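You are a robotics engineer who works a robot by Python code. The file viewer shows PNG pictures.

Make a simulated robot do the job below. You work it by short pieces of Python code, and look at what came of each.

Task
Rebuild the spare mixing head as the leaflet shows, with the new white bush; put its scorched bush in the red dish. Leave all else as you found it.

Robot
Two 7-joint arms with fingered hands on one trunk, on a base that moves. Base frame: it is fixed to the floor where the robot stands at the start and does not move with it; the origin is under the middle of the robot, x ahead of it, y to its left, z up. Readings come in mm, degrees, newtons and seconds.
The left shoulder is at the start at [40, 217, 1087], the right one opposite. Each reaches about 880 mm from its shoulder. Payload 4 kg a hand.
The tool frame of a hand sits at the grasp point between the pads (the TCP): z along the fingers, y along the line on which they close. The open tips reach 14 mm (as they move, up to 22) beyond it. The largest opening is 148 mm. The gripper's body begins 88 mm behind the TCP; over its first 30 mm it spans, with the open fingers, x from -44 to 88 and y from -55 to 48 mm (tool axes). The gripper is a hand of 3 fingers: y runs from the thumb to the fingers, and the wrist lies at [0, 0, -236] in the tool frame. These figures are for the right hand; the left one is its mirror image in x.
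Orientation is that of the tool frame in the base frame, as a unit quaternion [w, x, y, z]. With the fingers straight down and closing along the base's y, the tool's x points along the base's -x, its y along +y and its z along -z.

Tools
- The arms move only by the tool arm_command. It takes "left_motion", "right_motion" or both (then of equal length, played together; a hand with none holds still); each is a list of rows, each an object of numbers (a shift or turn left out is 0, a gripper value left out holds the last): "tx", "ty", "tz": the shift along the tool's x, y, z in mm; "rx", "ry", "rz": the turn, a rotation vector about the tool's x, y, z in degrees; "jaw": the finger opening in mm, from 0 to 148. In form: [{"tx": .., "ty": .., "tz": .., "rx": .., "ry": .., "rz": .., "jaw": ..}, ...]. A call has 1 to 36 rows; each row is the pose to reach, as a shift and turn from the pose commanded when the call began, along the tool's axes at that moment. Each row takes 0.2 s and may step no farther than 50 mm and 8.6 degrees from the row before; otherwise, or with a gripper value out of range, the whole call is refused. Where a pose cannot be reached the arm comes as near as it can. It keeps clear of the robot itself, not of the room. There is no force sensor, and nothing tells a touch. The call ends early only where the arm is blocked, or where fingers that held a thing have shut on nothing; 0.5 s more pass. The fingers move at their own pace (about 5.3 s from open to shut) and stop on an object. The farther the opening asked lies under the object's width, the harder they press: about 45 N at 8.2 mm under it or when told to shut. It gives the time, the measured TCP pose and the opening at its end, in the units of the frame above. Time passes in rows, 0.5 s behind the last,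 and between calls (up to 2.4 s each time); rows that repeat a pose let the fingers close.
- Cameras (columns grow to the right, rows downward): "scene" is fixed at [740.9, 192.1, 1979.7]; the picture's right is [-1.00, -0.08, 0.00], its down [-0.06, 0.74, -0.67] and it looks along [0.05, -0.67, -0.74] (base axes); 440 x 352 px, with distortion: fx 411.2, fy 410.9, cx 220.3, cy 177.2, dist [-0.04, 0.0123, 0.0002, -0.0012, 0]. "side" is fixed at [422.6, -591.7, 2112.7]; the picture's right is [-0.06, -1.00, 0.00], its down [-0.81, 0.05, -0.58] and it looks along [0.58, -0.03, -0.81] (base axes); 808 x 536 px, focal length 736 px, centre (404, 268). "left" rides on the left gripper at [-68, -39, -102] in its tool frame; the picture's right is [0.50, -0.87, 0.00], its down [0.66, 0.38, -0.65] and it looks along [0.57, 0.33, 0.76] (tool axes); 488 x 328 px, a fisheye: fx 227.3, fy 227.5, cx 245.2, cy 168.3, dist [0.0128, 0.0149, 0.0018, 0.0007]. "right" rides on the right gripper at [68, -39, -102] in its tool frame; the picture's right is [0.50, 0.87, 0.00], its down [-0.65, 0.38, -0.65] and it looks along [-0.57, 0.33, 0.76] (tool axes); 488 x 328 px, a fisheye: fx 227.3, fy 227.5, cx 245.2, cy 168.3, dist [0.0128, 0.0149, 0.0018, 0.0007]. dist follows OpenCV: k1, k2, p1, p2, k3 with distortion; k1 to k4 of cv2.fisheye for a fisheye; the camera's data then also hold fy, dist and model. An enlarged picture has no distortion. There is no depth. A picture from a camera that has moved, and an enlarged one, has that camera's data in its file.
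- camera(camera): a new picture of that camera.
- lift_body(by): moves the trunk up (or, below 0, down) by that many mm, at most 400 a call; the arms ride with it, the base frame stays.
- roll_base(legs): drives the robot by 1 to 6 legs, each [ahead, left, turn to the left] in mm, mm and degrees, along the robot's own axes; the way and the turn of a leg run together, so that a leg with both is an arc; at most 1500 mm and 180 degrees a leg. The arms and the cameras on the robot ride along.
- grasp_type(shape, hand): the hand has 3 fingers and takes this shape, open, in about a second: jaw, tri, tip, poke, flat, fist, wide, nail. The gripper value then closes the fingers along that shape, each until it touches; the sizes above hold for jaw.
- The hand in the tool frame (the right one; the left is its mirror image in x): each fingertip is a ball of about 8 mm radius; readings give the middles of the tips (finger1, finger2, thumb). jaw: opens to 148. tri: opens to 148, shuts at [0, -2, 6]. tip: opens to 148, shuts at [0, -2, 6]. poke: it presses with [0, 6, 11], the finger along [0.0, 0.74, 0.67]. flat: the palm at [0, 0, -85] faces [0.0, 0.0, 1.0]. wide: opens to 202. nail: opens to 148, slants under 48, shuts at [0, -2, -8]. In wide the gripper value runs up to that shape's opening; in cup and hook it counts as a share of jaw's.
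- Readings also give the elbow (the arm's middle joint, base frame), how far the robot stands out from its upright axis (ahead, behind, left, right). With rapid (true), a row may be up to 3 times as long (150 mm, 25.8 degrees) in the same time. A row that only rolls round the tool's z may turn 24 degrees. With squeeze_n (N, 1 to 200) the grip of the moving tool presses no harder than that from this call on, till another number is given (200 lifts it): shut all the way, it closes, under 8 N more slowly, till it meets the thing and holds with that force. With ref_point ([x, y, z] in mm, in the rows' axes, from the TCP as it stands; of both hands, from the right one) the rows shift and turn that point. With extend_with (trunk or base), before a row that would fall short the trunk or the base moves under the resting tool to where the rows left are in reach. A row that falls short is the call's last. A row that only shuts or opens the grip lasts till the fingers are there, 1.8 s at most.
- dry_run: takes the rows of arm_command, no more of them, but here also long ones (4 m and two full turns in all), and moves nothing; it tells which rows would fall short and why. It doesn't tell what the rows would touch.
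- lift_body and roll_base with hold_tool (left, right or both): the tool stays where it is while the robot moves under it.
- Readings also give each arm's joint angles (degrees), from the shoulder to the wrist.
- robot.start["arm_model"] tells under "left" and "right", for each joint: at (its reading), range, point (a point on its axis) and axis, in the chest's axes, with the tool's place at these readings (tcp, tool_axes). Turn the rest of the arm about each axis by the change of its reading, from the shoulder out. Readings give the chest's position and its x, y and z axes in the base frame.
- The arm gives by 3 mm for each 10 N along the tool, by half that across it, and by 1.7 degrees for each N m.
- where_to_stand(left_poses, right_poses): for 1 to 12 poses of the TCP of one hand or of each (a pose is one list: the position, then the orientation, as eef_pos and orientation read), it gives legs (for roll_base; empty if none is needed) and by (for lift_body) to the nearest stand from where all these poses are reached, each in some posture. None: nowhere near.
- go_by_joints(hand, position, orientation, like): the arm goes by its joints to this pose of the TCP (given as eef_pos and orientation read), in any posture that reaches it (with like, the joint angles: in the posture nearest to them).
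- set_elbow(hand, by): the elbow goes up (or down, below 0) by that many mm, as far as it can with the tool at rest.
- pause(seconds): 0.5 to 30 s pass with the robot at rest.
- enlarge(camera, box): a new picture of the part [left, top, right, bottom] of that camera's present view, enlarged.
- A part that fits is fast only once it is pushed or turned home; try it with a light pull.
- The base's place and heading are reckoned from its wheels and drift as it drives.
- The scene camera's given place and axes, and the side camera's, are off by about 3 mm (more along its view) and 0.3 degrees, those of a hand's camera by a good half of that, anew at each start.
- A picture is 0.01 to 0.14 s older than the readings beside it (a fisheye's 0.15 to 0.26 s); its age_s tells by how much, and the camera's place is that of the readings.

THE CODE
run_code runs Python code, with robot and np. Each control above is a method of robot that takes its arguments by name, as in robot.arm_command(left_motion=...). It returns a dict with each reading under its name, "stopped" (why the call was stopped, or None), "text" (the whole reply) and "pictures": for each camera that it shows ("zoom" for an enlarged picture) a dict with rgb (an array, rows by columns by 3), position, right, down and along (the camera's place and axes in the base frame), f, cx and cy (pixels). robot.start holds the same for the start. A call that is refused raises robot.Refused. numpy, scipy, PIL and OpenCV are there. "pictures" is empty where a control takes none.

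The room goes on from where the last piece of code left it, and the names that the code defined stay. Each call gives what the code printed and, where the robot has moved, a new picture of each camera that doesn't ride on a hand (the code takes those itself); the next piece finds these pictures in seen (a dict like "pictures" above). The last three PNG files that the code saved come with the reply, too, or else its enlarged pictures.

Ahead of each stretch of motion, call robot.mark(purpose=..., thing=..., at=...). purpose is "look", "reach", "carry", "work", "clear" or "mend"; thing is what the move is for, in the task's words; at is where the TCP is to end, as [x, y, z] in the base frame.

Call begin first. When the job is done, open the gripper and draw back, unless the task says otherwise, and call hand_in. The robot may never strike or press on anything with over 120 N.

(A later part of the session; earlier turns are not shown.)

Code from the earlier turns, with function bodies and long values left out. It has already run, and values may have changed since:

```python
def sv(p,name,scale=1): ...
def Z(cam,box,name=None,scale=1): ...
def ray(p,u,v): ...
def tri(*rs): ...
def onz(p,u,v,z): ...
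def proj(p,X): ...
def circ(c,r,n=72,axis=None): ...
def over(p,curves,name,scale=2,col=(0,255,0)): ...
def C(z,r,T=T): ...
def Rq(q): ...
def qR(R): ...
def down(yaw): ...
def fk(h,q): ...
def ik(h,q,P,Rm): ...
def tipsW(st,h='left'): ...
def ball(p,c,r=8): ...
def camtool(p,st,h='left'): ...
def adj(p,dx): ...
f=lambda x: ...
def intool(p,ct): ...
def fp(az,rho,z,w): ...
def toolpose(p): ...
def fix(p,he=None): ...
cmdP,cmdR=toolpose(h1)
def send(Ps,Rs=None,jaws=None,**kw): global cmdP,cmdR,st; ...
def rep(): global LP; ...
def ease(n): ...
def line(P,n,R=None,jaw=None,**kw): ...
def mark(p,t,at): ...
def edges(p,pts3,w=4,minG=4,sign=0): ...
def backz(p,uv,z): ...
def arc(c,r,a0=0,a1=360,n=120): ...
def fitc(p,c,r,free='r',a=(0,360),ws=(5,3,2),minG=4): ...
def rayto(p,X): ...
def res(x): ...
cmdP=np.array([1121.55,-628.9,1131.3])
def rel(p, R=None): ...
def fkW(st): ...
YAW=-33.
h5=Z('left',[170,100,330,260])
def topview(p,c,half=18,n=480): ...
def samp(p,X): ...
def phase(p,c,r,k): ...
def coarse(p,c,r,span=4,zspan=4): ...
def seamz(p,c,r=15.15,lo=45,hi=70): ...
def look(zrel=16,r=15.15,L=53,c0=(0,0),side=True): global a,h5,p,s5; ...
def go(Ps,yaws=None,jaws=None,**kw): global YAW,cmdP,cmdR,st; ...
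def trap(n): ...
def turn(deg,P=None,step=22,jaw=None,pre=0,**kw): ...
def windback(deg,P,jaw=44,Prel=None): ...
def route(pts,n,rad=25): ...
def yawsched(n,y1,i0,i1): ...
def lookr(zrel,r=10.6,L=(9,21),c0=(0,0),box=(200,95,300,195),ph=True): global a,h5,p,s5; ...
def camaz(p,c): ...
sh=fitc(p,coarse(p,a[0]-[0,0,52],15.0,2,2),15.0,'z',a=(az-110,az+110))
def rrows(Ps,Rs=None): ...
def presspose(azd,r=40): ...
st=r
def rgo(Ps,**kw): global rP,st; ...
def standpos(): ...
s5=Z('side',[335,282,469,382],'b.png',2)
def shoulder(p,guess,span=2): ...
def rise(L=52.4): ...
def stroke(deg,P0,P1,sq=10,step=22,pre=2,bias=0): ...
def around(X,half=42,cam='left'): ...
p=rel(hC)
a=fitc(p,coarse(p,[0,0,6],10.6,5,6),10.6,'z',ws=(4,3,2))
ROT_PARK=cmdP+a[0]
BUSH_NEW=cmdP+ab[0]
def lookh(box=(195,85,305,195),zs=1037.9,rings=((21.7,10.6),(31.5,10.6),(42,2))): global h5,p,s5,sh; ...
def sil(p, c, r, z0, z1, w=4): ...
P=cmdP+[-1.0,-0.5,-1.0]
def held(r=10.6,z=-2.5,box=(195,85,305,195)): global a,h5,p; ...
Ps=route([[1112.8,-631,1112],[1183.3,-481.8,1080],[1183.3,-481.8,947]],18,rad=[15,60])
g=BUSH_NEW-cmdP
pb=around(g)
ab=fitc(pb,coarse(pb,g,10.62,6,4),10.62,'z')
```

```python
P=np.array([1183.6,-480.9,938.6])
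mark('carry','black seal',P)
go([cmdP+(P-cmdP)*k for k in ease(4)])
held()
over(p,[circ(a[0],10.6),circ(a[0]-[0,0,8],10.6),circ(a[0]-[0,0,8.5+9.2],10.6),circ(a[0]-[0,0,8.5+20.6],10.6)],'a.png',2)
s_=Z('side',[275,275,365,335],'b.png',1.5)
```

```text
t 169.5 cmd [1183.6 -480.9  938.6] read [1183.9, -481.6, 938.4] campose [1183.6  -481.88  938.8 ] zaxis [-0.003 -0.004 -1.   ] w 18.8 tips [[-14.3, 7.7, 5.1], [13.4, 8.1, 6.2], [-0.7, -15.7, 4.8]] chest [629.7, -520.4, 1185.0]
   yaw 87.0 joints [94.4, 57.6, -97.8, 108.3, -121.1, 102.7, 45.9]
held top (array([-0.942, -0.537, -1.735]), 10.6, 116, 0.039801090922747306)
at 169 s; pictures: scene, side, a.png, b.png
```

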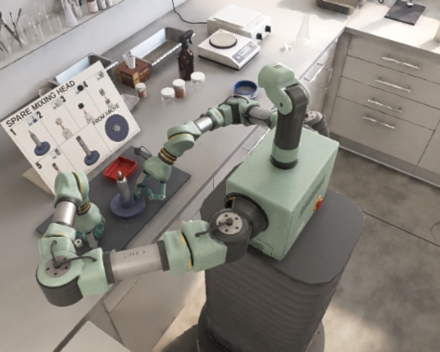

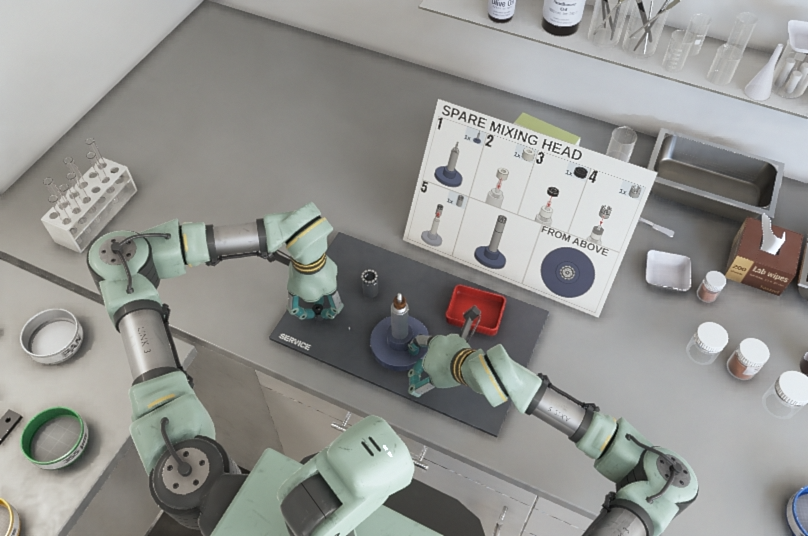

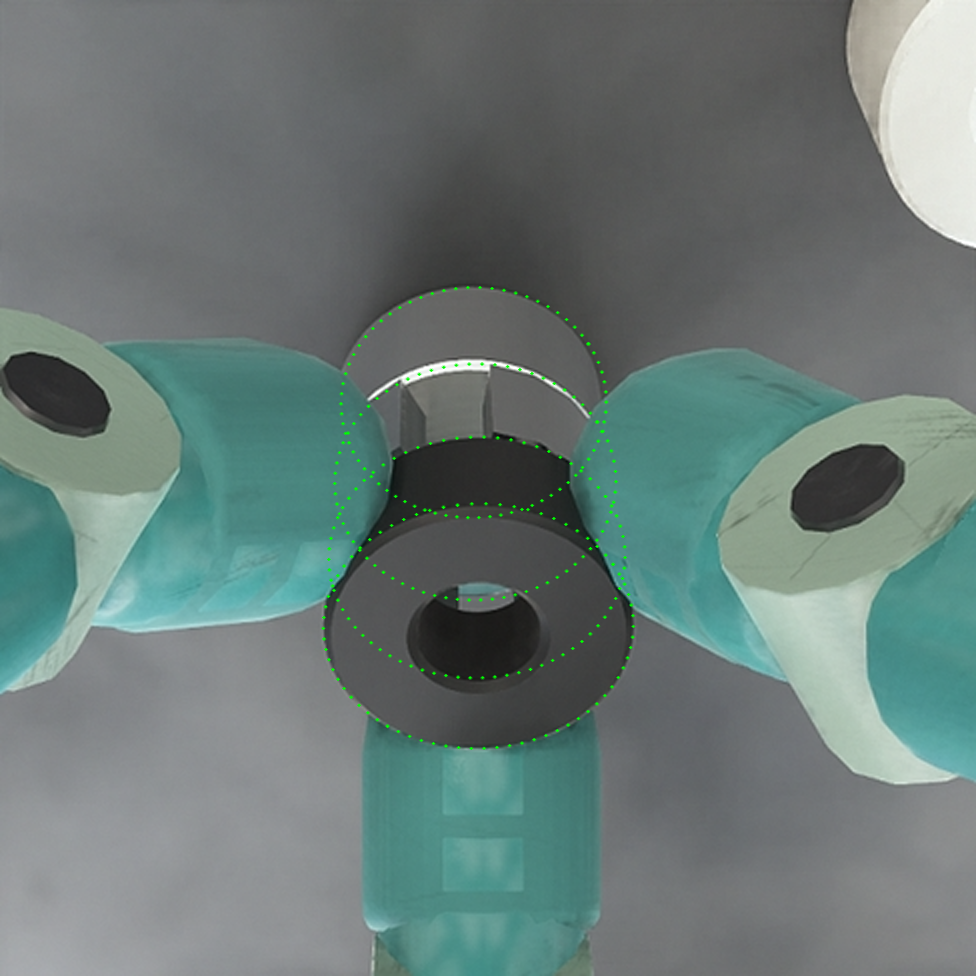

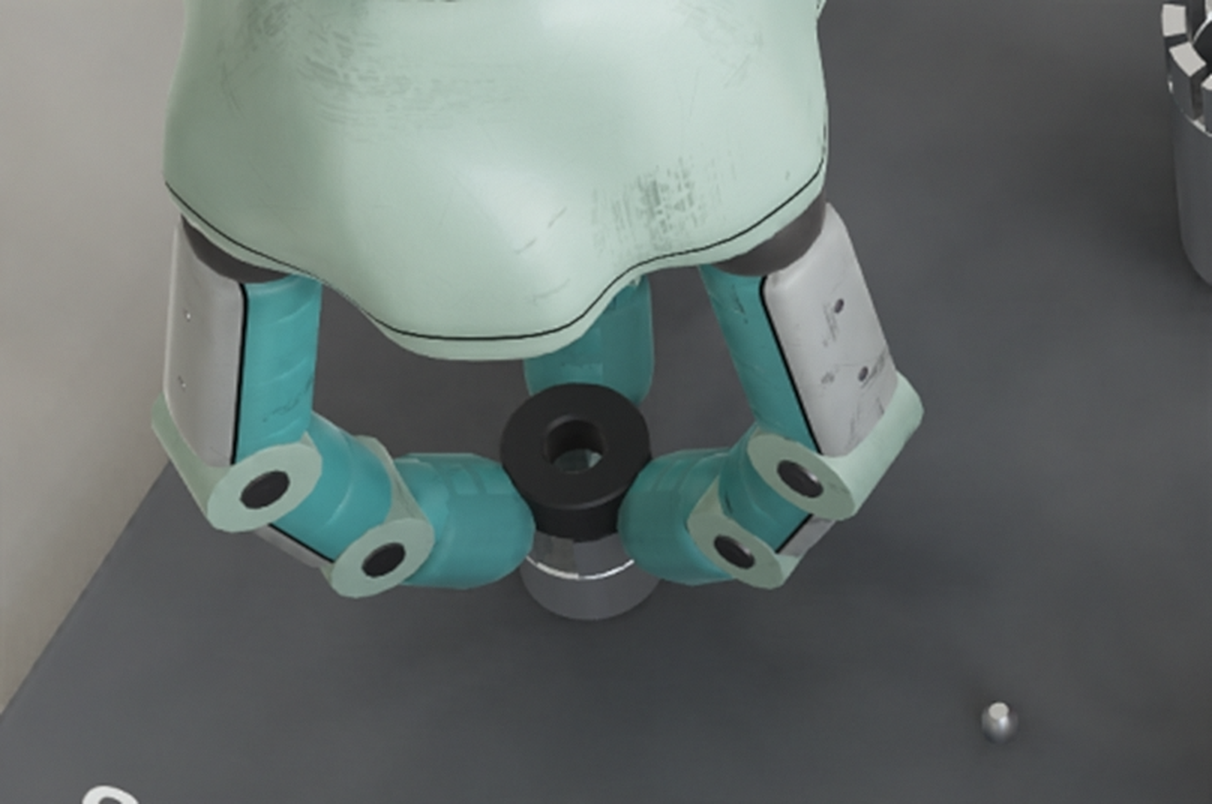

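```python
P=cmdP+[0,0,-0.3]
mark('clear','black seal',P)
go([P,P],jaws=[None,35])
lookr(-2,L=(8,17.7,29),box=(195,85,305,195),ph=False)
SEAL_PARK=cmdP+a[0]; SEAL_TCP=cmdP.copy(); print(SEAL_PARK)
s_=Z('side',[275,275,365,335],'c.png',1.5)
```

```text
t 170.7 cmd [1183.6 -480.9  938.3] read [1184.3, -481.5, 938.7] campose [1183.6  -482.97  937.66] zaxis [-0.003 -0.005 -1.   ] w 33.5 tips [[-20.8, 12.0, 5.8], [21.3, 12.8, 6.1], [0.2, -25.4, 6.3]] chest [629.9, -520.4, 1185.0]
   yaw 87.0 joints [94.3, 57.6, -97.8, 108.3, -121.2, 102.7, 45.9]
rel (array([-0.67 ,  0.076, -8.263]), 10.6, 90, 0.0738412538978892) cmd+rel [1182.93  -480.824  930.037] cam+rel [1182.926 -482.898  929.399] phase 
stand [0.37 3.07]
[1182.93  -480.824  930.037]
at 171 s; pictures: scene, side, a.png, b.png, c.png
```

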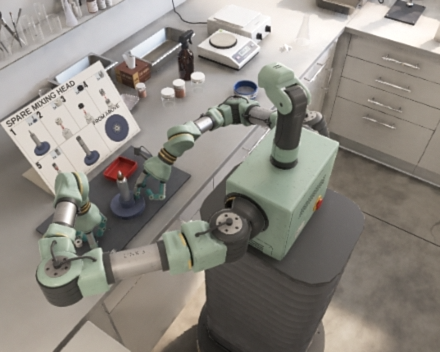

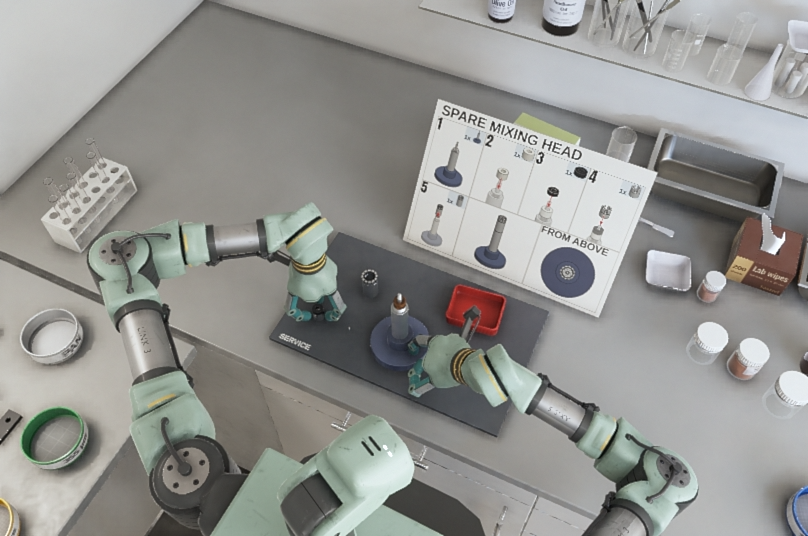

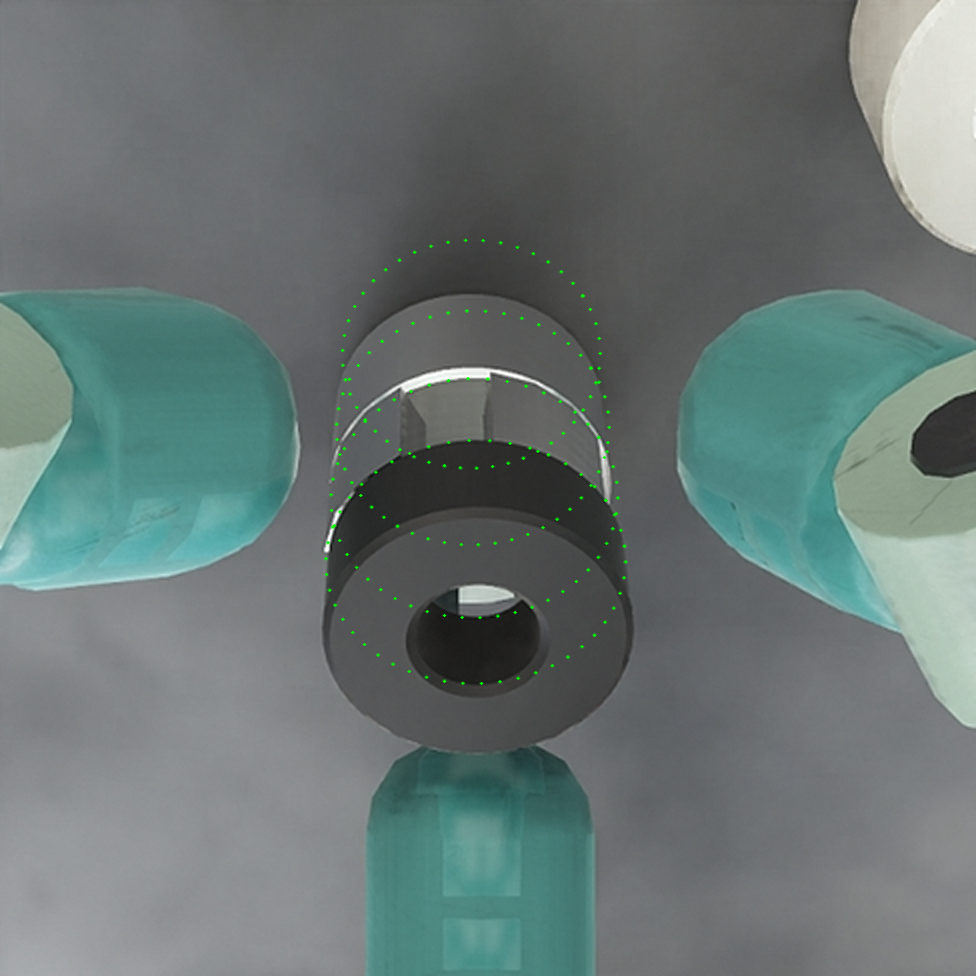

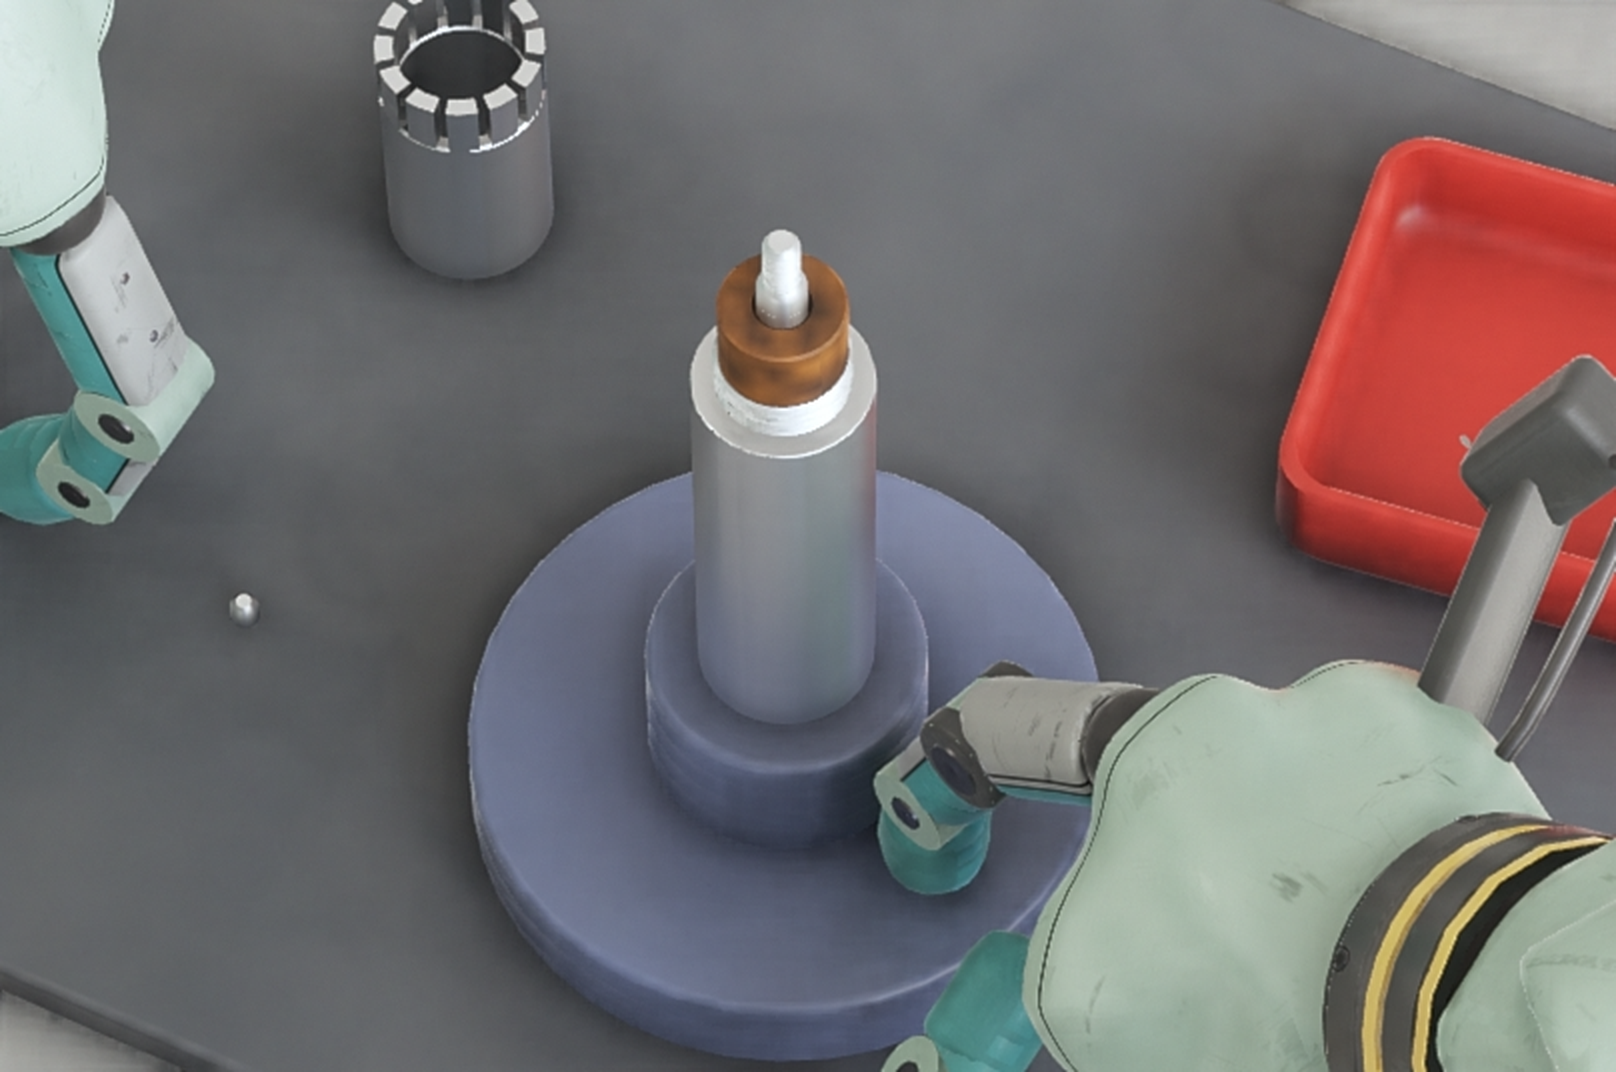

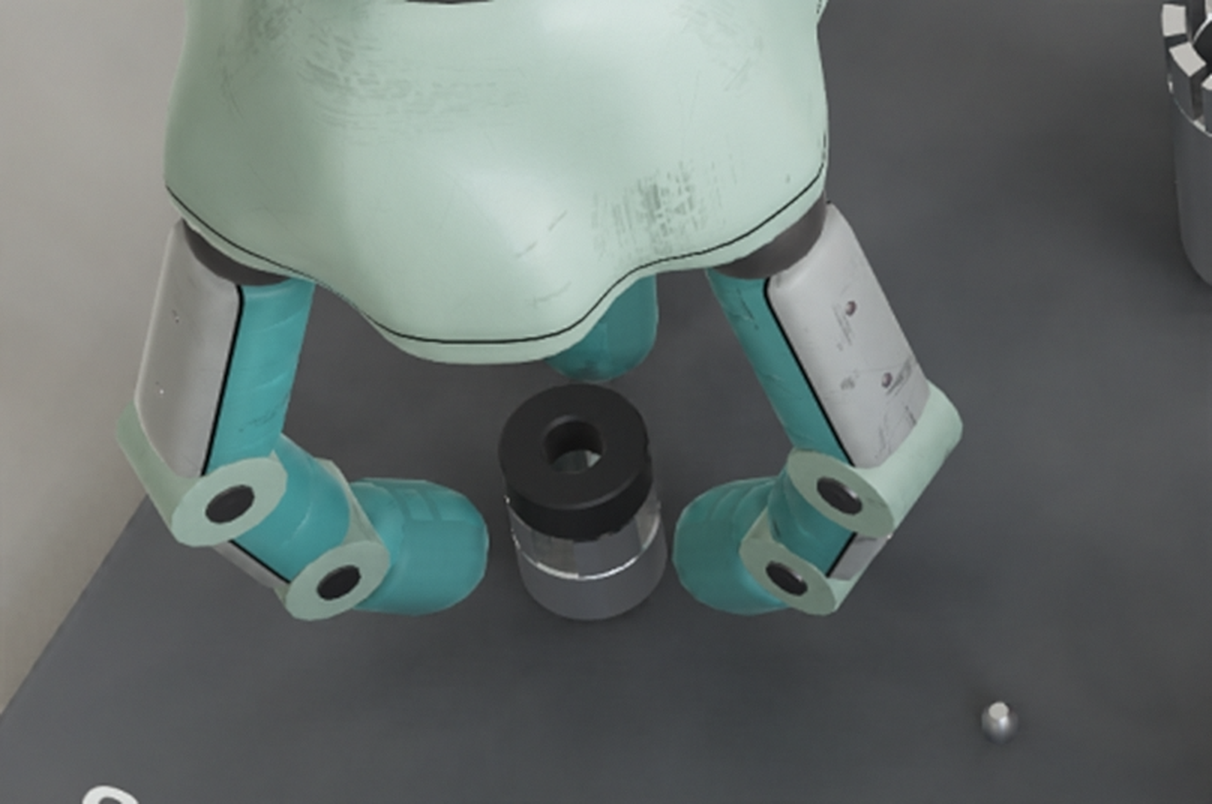

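```python
SEAL_PARK=SEAL_TCP+[-0.9,-0.5,-1.5]
# finger outline from the side picture (c.png is scale 1.5)
T=onz(s_,574/1.5,445/1.5,SEAL_PARK[2]-6.4); print('seal top in side frame',T)
T0=T+[0.9,0.5,1.5]
def onplane(p,u,v,P0,n):
    o,d=ray(p,u,v); return o+d*((P0-o)@n)/(d@n)
for az,pts in ((117,[(338,580),(229,503),(285,595),(310,617),(340,617),(172,520),(200,546)]),(237,[(787,578),(838,496),(838,600),(825,613),(893,520),(878,538)])):
    e=np.array([np.cos(np.radians(az)),np.sin(np.radians(az)),0]); n=np.array([-e[1],e[0],0]); 
    if n@(np.array(s_['position'])-T0)<0: n=-n
    for u,v in pts:
        X=onplane(s_,u/1.5,v/1.5,T0+8*n,n)-T0; print(az,(u,v),round(X@e,1),round(X[2],1))
d_=Z('side',[435,275,525,345],'a.png',1.5)
print(st['left_elbow'] if 'left_elbow' in st else [k for k in st.keys()])
rc=robot.camera(camera='right')['pictures']['right']; print(rc['position']); sv(rc,'b.png',2)
```

```text
seal top in side frame [1179.229 -470.867  930.4  ]
117 (338, 580) 39.5 4.3
117 (229, 503) 52.1 34.7
117 (285, 595) 47.3 6.8
117 (310, 617) 44.6 -1.4
117 (340, 617) 40.4 -4.9
117 (172, 520) 60.3 37.0
117 (200, 546) 57.4 27.9
237 (787, 578) 42.4 6.7
237 (838, 496) 53.5 37.0
237 (838, 600) 50.9 7.8
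237 (825, 613) 48.3 2.1
237 (893, 520) 62.5 37.9
237 (878, 538) 59.5 30.9
[1109.9, -209.8, 1198.2]
[1085.4 -744.  1035.6]
at 171 s; pictures: a.png, b.png
```

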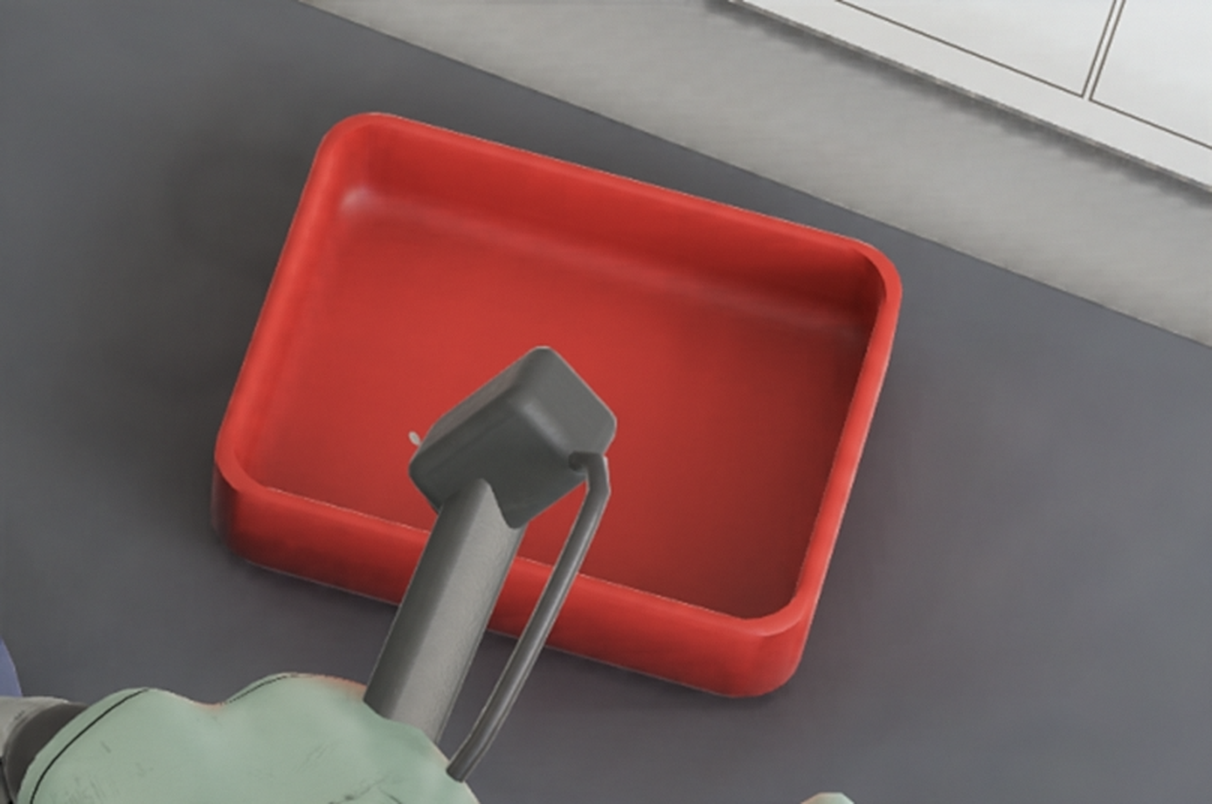

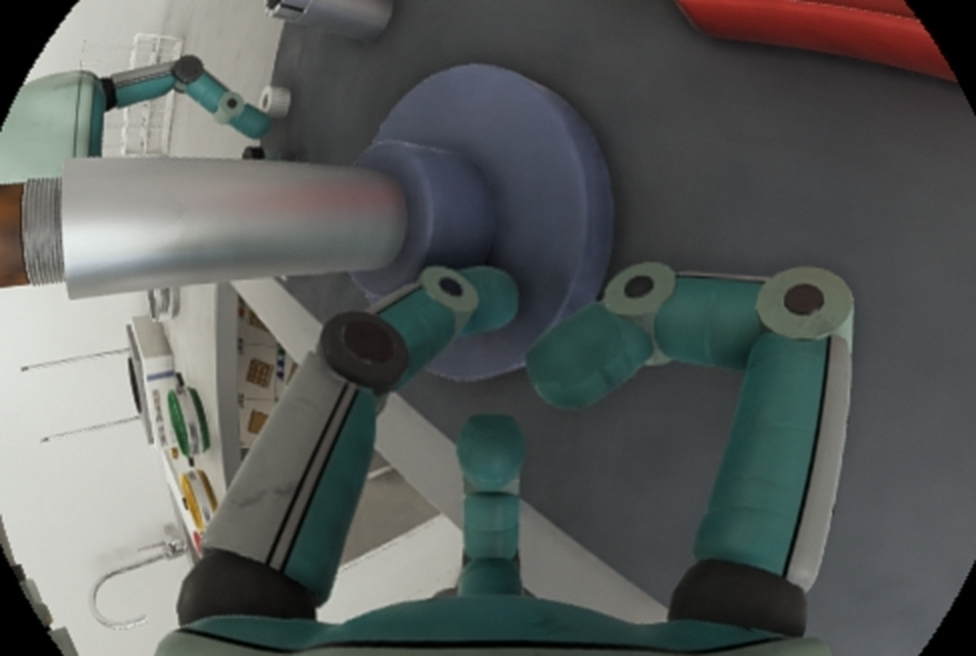

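```python
zr=931-6.4
E={'back':[(400,128),(840,250)],'front':[(270,490),(740,617)],'left':[(335,170),(245,440)],'right':[(882,310),(797,590)]}
W={}
for k,(u,v) in E.items():
    A_=onz(d_,u[0]/1.5,u[1]/1.5,zr);B_=onz(d_,v[0]/1.5,v[1]/1.5,zr); W[k]=(A_[:2],B_[:2]); print(k,A_,B_,np.degrees(np.arctan2(*(B_-A_)[[1,0]])))
# rim height check: front outer bottom edge on the mat vs. outer top edge
print(onz(d_,400/1.5,601/1.5,901),onz(d_,700/1.5,686/1.5,901),'top',onz(d_,400/1.5,541/1.5,zr),onz(d_,700/1.5,624/1.5,zr))
C=np.mean([np.mean(w,0) for w in W.values()],0); print('centre side frame',C)
HS=[]
for k,(A_,B_) in W.items():
    t=(B_-A_)/np.linalg.norm(B_-A_); n=np.array([-t[1],t[0]]); n*=np.sign(n@(A_-C)); HS.append((n,n@A_)); print(k,n,n@(A_-C))
def ext(zrel,jaw): return np.interp(zrel,[-16,-11,-5,0,7,30],[25,34,41,46,49.5,59])-(35-jaw)*.45
for zt in (928,931,934):
  for yaw in (44,59,74,87,104,119,134):
    r_=ext(931-zt,27); pts=[]
    for az in (yaw-90,yaw+30,yaw+150):
        e=np.array([np.cos(np.radians(az)),np.sin(np.radians(az))]); n=np.array([-e[1],e[0]]); pts+=[r_*e+7*n,r_*e-7*n]
    pts=np.array(pts); best=max(((min(d-((C+[dx,dy]+pts)@n).max() for n,d in HS),dx,dy) for dx in np.arange(-14,14.1,1) for dy in np.arange(-14,14.1,1)))
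    print(zt,yaw,np.round(best,1))
```

```text
back [1217.697 -750.5    924.6  ] [1188.871 -821.676  924.6  ] -112.04790889885852
front [1147.351 -721.743  924.6  ] [1118.818 -795.911  924.6  ] -111.04207462477017
left [1209.803 -738.657  924.6  ] [1157.229 -718.529  924.6  ] 159.05042484060368
right [1176.573 -827.086  924.6  ] [1123.368 -805.847  924.6  ] 158.23790004668007
[1138.958 -743.885  901.   ] [1119.879 -791.7    901.   ] top [1136.374 -742.096  924.6  ] [1117.877 -789.242  924.6  ]
centre side frame [1167.464 -772.494]
back [ 0.927 -0.375] 38.30397954673576
front [-0.933  0.359] 36.99398759486106
left [0.358 0.934] 46.73816422606386
right [-0.371 -0.929] 47.324725745955746
928 44 [-3.8  1.   5. ]
928 59 [-1.4 -4.   3. ]
928 74 [-0. -5.  4.]
928 87 [-2.8  2.  12. ]
928 104 [-3.5  8.  14. ]
928 119 [-1.1  8.   3. ]
928 134 [-0.2  8.   1. ]
931 44 [-2.5  0.   2. ]
931 59 [-0.2 -3.   5. ]
931 74 [ 1.2 -3.   8. ]
931 87 [-1.6  3.  14. ]
931 104 [-2.2  7.  12. ]
931 119 [0.1 9.  6. ]
931 134 [ 0.8  7.  -1. ]
934 44 [0. 1. 4.]
934 59 [ 2.3 -2.   6. ]
934 74 [ 3.5 -4.   4. ]
934 87 [ 0.9  2.  11. ]
934 104 [ 0.3  7.  12. ]
934 119 [2.6 8.  5. ]
934 134 [3.3 7.  1. ]
at 171 s; pictures: none, as the robot has not moved
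```

```python
HX=np.array([1112.8,-631.0])
P=np.r_[HX,1063.0]
mark('reach','scorched bush',P)
Ps=route([cmdP,np.r_[cmdP[:2],1122],np.r_[HX,1122],P],17,rad=[70,24])
print(np.round(Ps,0)); print(np.linalg.norm(np.diff(np.vstack([cmdP,Ps]),axis=0),axis=1).max())
go(Ps)
lookh(rings=((8.2,11.5),(22.5,10.6),(40.6,3)))
a=fitc(p,coarse(p,sh+[0,0,22.5],10.6,2,2),10.6,'z',ws=(4,3,2)); print('bush top',a,a[0]-sh)
```

```text
code37:6: RuntimeWarning: invalid value encountered in divide
  u=b_+(a_-b_)/l1*min(r_,l1*(1 if i==1 else .5)); v=b_+(c_-b_)/l2*min(r_,l2*(1 if i==len(pts)-2 else .5))
Traceback (most recent call last):
  File "code72", line 4, in <module>
    Ps=route([cmdP,np.r_[cmdP[:2],1122],np.r_[HX,1122],P],17,rad=[70,24])
  File "code37", line 4, in route
    a_,b_,c_=pts[i-1:i+2]; r_=rad[i-1] if hasattr(rad,'__len__') else rad
                              ~~~^^^^^
IndexError: list index out of range
at 171 s; pictures: none, as the robot has not moved
```

```python
Ps=route([np.r_[cmdP[:2],1122],np.r_[HX,1122],P],17,rad=[70,24])
print(np.round(Ps,0).tolist()); mx=np.linalg.norm(np.diff(np.vstack([cmdP,Ps]),axis=0),axis=1).max(); print(mx); assert mx<50
go(Ps)
lookh(rings=((8.2,11.5),(22.5,10.6),(40.6,3)))
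a=fitc(p,coarse(p,sh+[0,0,22.5],10.6,2,2),10.6,'z',ws=(4,3,2)); print('bush top',a,a[0]-sh)
```

```text
[[1184.0, -481.0, 942.0], [1184.0, -481.0, 953.0], [1184.0, -481.0, 969.0], [1184.0, -481.0, 991.0], [1184.0, -481.0, 1016.0], [1184.0, -481.0, 1045.0], [1183.0, -483.0, 1076.0], [1176.0, -497.0, 1104.0], [1164.0, -522.0, 1119.0], [1150.0, -552.0, 1122.0], [1137.0, -580.0, 1122.0], [1125.0, -606.0, 1122.0], [1115.0, -627.0, 1114.0], [1113.0, -631.0, 1094.0], [1113.0, -631.0, 1077.0], [1113.0, -631.0, 1067.0], [1113.0, -631.0, 1063.0]]
32.4361845212472
t 175.3 cmd [1112.8 -631.  1063. ] read [1111.6, -631.8, 1063.3] campose [1111.31 -632.14 1062.92] zaxis [-0.005 -0.005 -1.   ] w 34.0 tips [[-21.9, 11.8, 5.4], [21.3, 12.8, 6.1], [0.2, -25.4, 6.3]] chest [628.8, -522.3, 1184.0]
   yaw 87.0 joints [105.4, 34.2, -90.6, 102.9, -114.7, 116.3, 57.9]
shoulder rel (array([ -0.564,  -1.139, -26.75 ]), 15.0, 120, 0.030429052714330496) cmd+rel [1112.236 -632.139 1036.25 ] stand [0.35 3.  ]
bush top (array([-0.315, -0.577, -3.698]), 10.6, 100, 0.027931728822490065) [ 0.249  0.562 23.052]
at 175 s; pictures: scene, side, b.png, a.png
```

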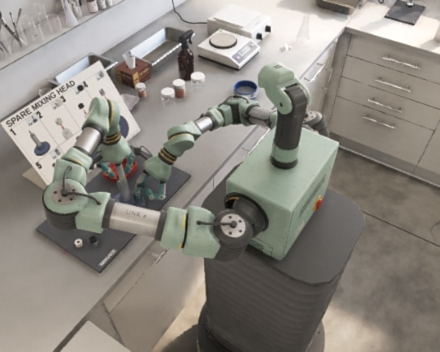

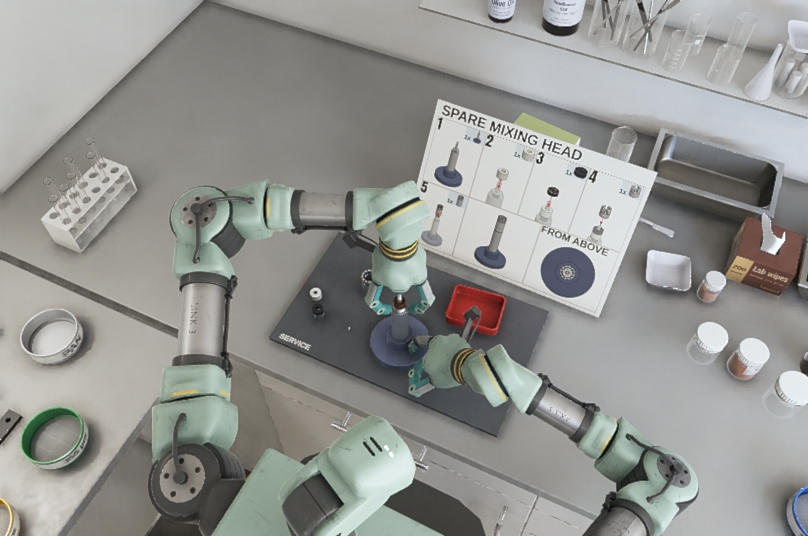

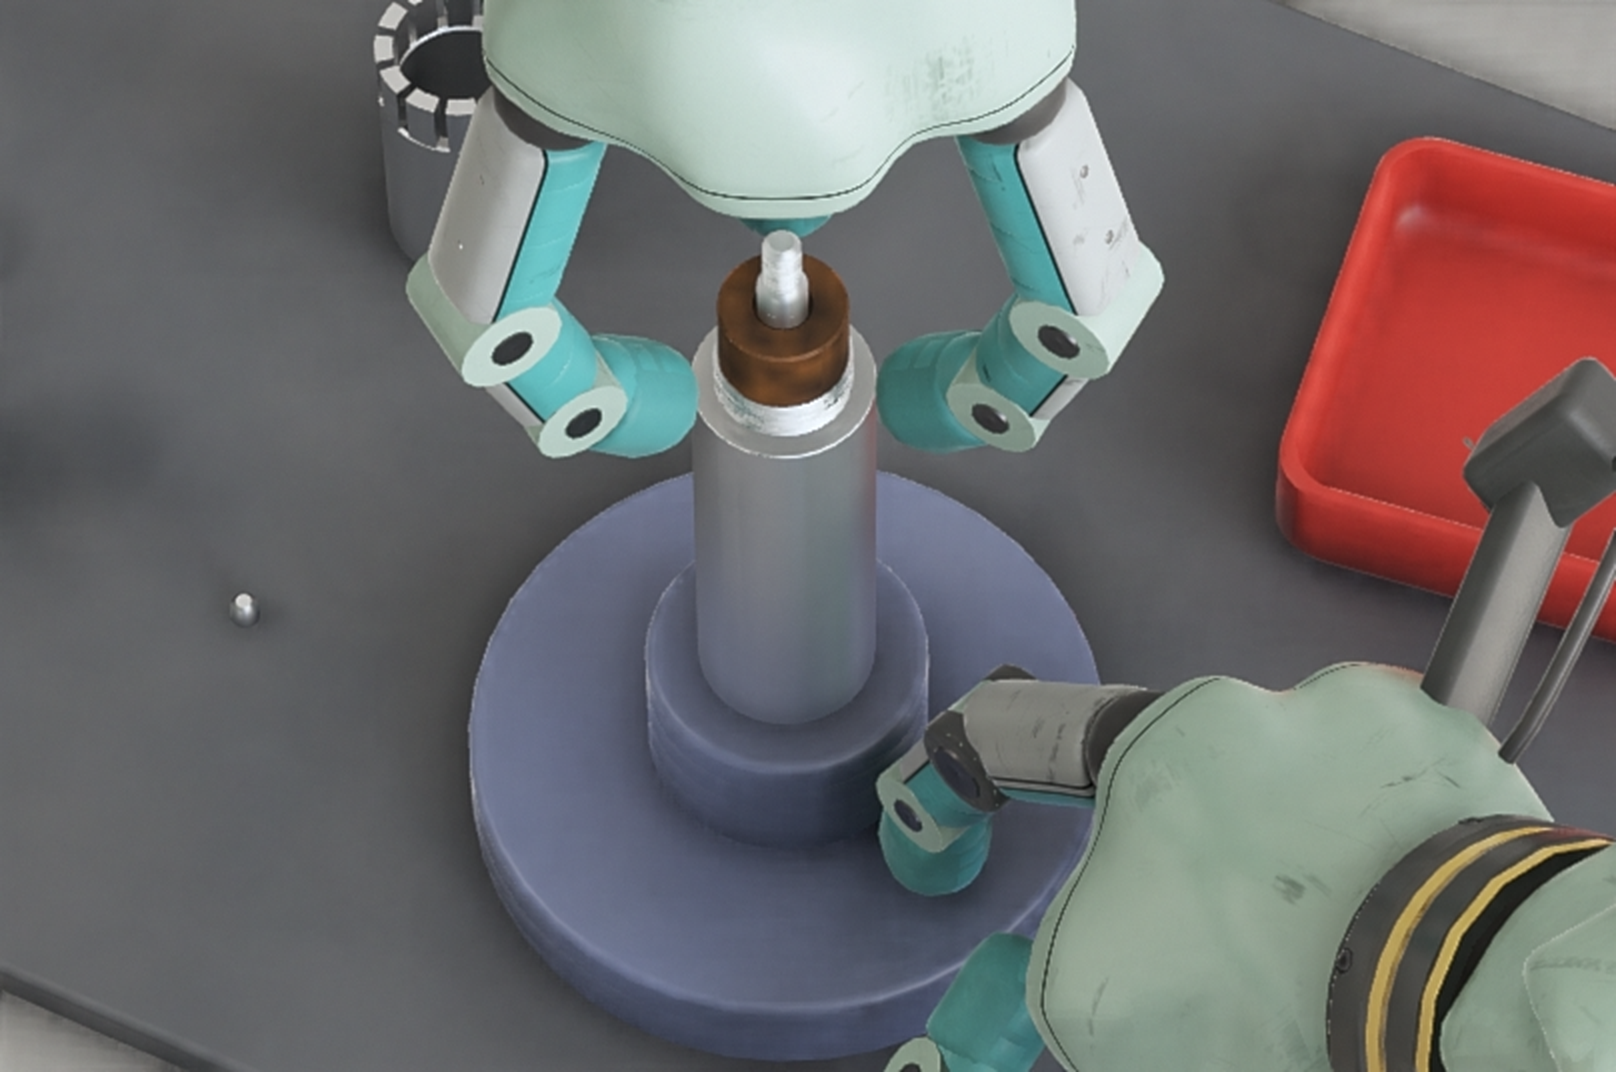

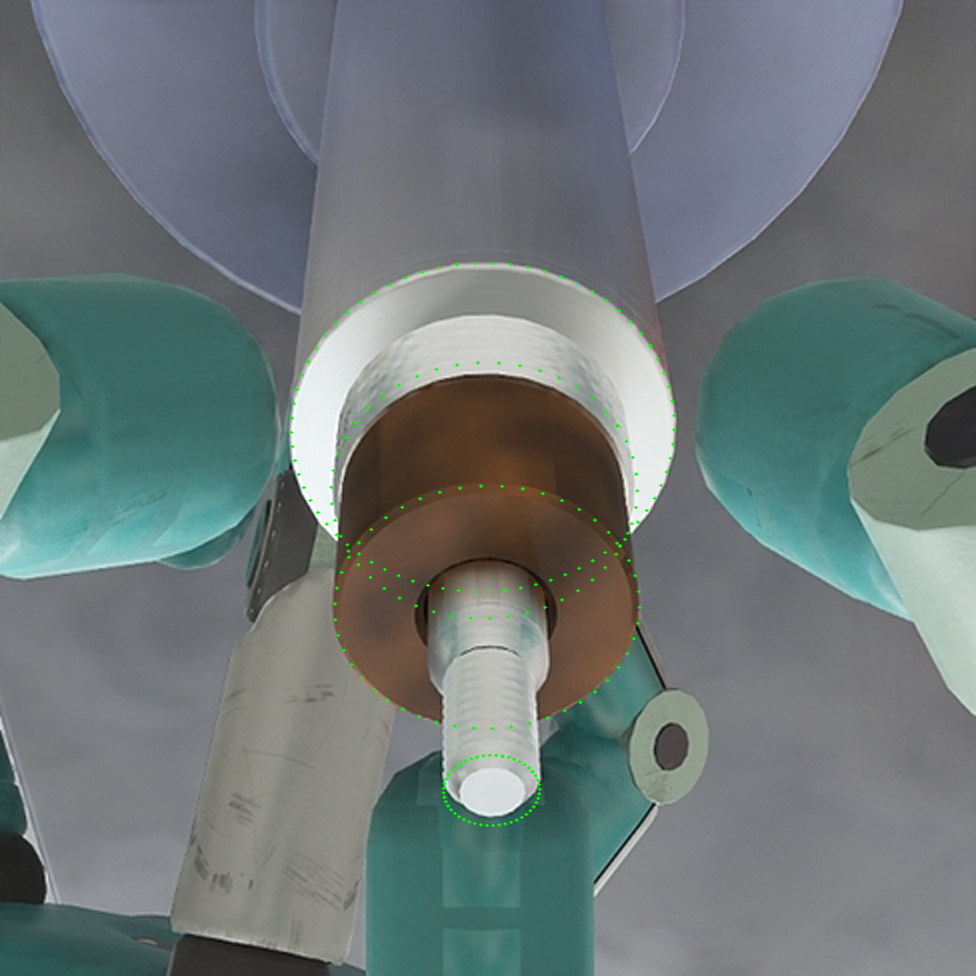

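```python
BUSH_HOME_REL=(a[0]-sh).copy(); S_OLD=s5
P=cmdP+[0.5,0,-1.0]
mark('reach','scorched bush',P)
go([P,P,P],jaws=[None,0,0],squeeze_n=8)
held(z=-2.8)
P=cmdP+[0,0,38]
mark('carry','scorched bush',P)
go([cmdP+(P-cmdP)*k for k in ease(7)])
b0=held(z=-2.8)
lookh(box=(190,60,300,170),zs=1036.5,rings=((8.2,11.5),(31,4),(40.6,3)))
```

```text
t 176.7 cmd [1113.3 -631.  1062. ] read [1113.7, -631.6, 1062.0] campose [1113.1  -632.15 1062.28] zaxis [-0.002 -0.003 -1.   ] w 16.9 tips [[-13.9, 8.4, 6.7], [14.3, 7.4, 5.3], [0.4, -15.1, 4.6]] chest [628.8, -522.2, 1184.0]
   yaw 87.0 joints [105.3, 34.2, -90.7, 102.7, -114.8, 116.2, 57.6]
held top (array([-1.475, -1.695, -1.993]), 10.6, 105, 0.03754682356699135)
t 178.6 cmd [1113.3 -631.  1100. ] read [1114.9, -631.6, 1099.4] campose [1114.62 -632.55 1099.89] zaxis [-0.005 -0.004 -1.   ] w 16.8 tips [[-13.9, 8.4, 6.7], [14.2, 8.3, 5.2], [0.3, -15.4, 5.0]] chest [629.0, -522.2, 1184.0]
   yaw 87.0 joints [109.8, 33.4, -90.7, 99.7, -112.7, 119.6, 54.0]
held top (array([-1.523, -2.099, -2.157]), 10.6, 120, 0.041352032156116714)
shoulder rel (array([ -3.724,  -2.287, -62.761]), 15.0, 120, 0.01914840652336469) cmd+rel [1109.576 -633.287 1037.239] stand [0.31 2.89]
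at 179 s; pictures: scene, side, b.png, a.png
```

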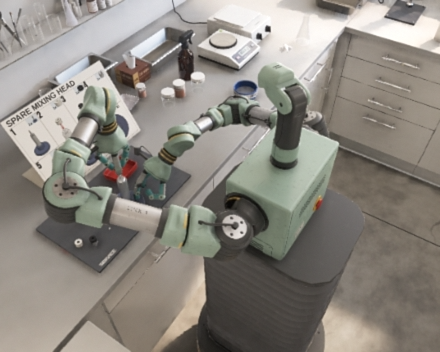

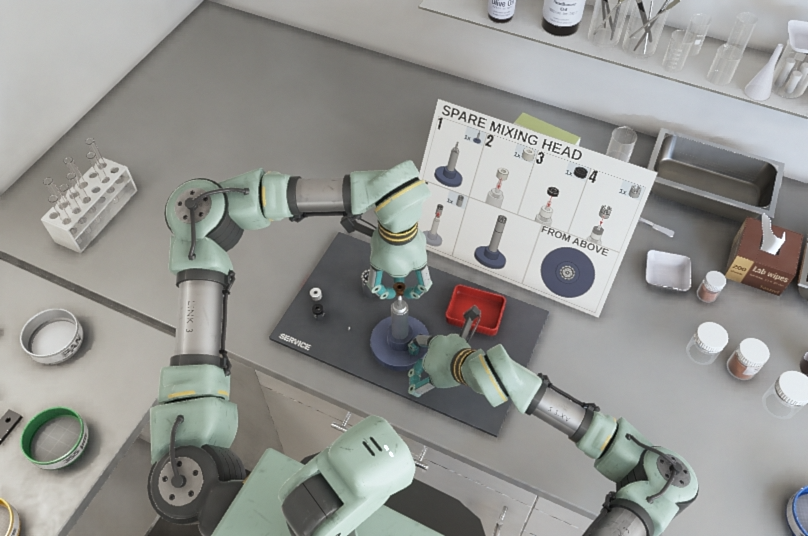

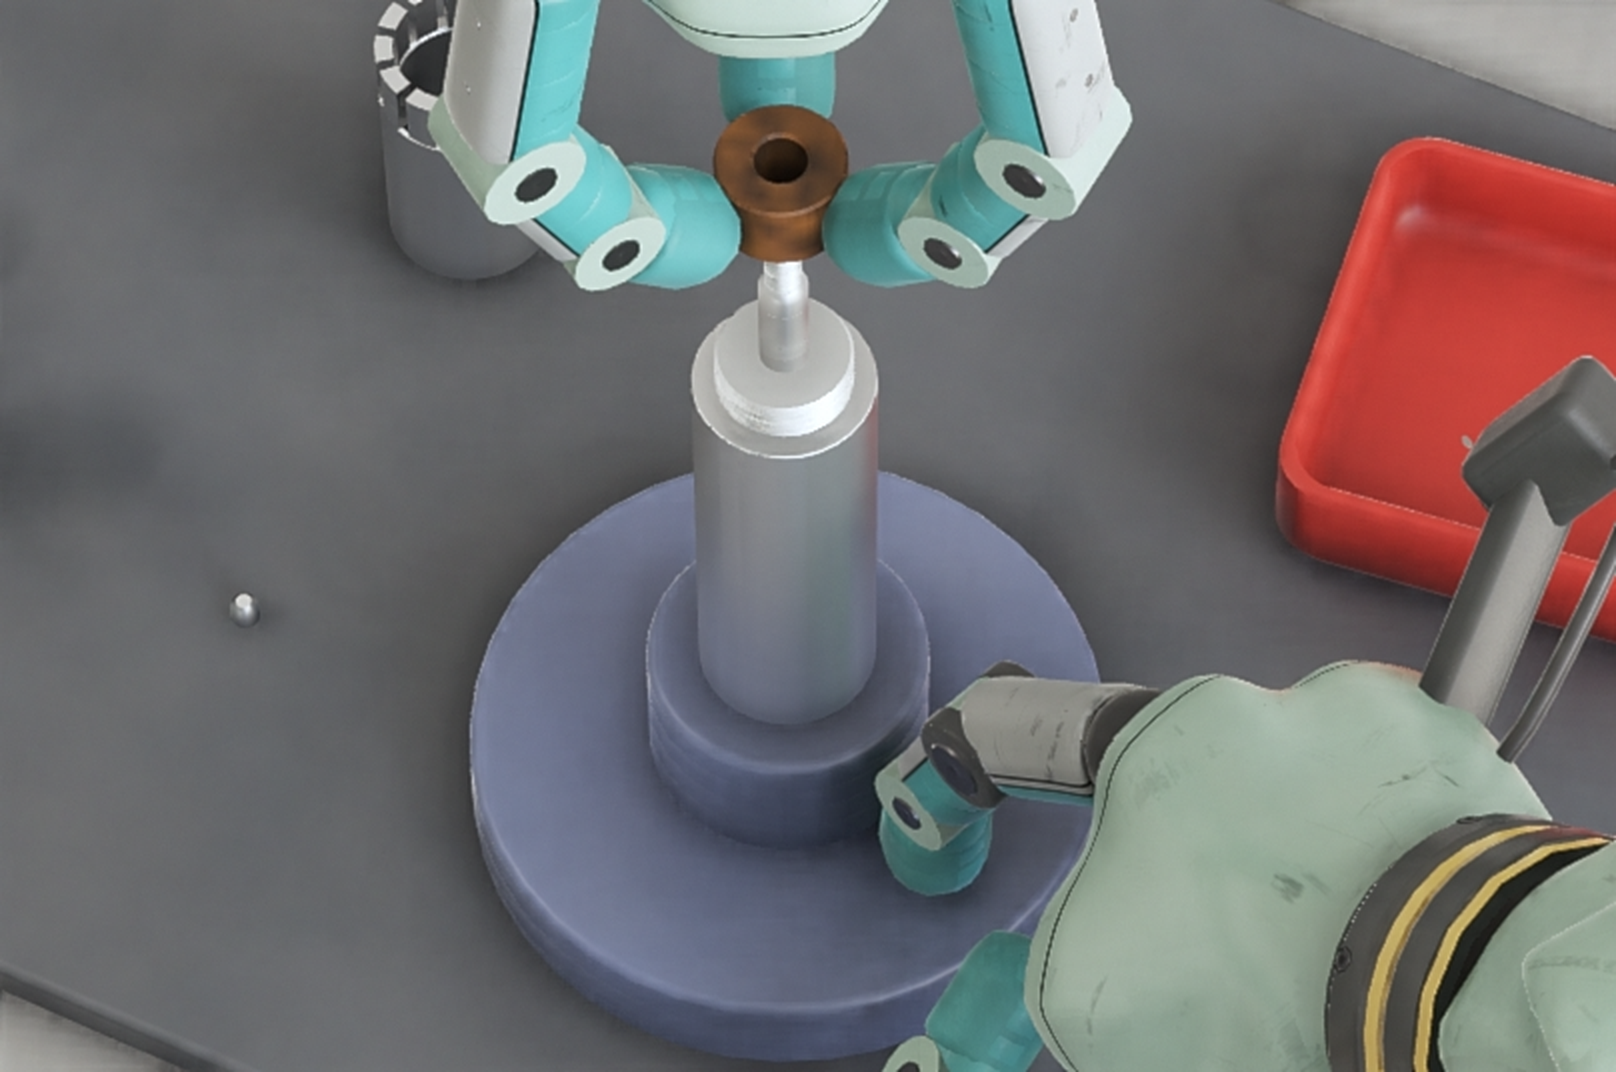

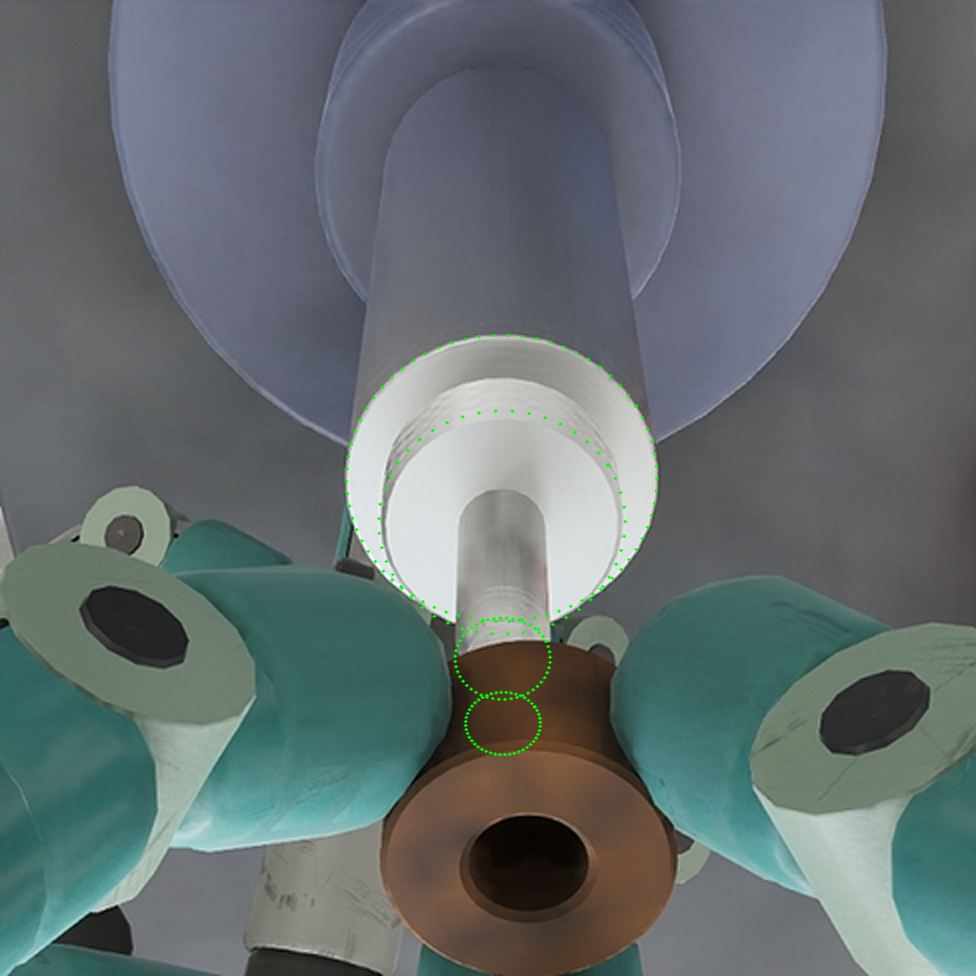

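```python
print('right cam body',onz(d_,545/1.5,350/1.5,1045),onz(d_,615/1.5,425/1.5,1045),onz(d_,412/1.5,470/1.5,1040))
DX=np.array([1167.5,-778.5]); P=np.r_[DX,952]
n=16
Ps=route([np.r_[cmdP[:2],1126],np.r_[DX+[8,0],1126],np.r_[DX,1000],P],n,rad=[16,50,30]); Y=yawsched(n,70,2,10)
rows=[]
for Q,y in zip(Ps,Y):
    d=cmdR.inv().apply(Q-cmdP); rows.append(dict(tx=d[0],ty=d[1],tz=d[2],rz=YAW-y))
dr=robot.dry_run(left_motion=rows); print(dr['text'][:600]); print(np.round(Ps).tolist())
```

```text
right cam body [1095.987 -751.939 1045.   ] [1082.244 -760.839 1045.   ] [1079.218 -730.54  1040.   ]
every row is in reach
left fingertips at the last pose, as now bent (base frame): [[1165.0, -763.0, 946.0], [1155.0, -791.0, 946.0], [1183.0, -785.0, 947.0]]
[[1113.0, -631.0, 1104.0], [1113.0, -631.0, 1114.0], [1118.0, -641.0, 1126.0], [1126.0, -661.0, 1126.0], [1136.0, -684.0, 1126.0], [1147.0, -710.0, 1126.0], [1158.0, -738.0, 1126.0], [1169.0, -765.0, 1115.0], [1173.0, -778.0, 1088.0], [1171.0, -778.0, 1058.0], [1169.0, -778.0, 1030.0], [1168.0, -778.0, 1004.0], [1168.0, -778.0, 983.0], [1168.0, -778.0, 966.0], [1168.0, -778.0, 956.0], [1168.0, -778.0, 952.0]]
at 179 s; pictures: scene, side
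```

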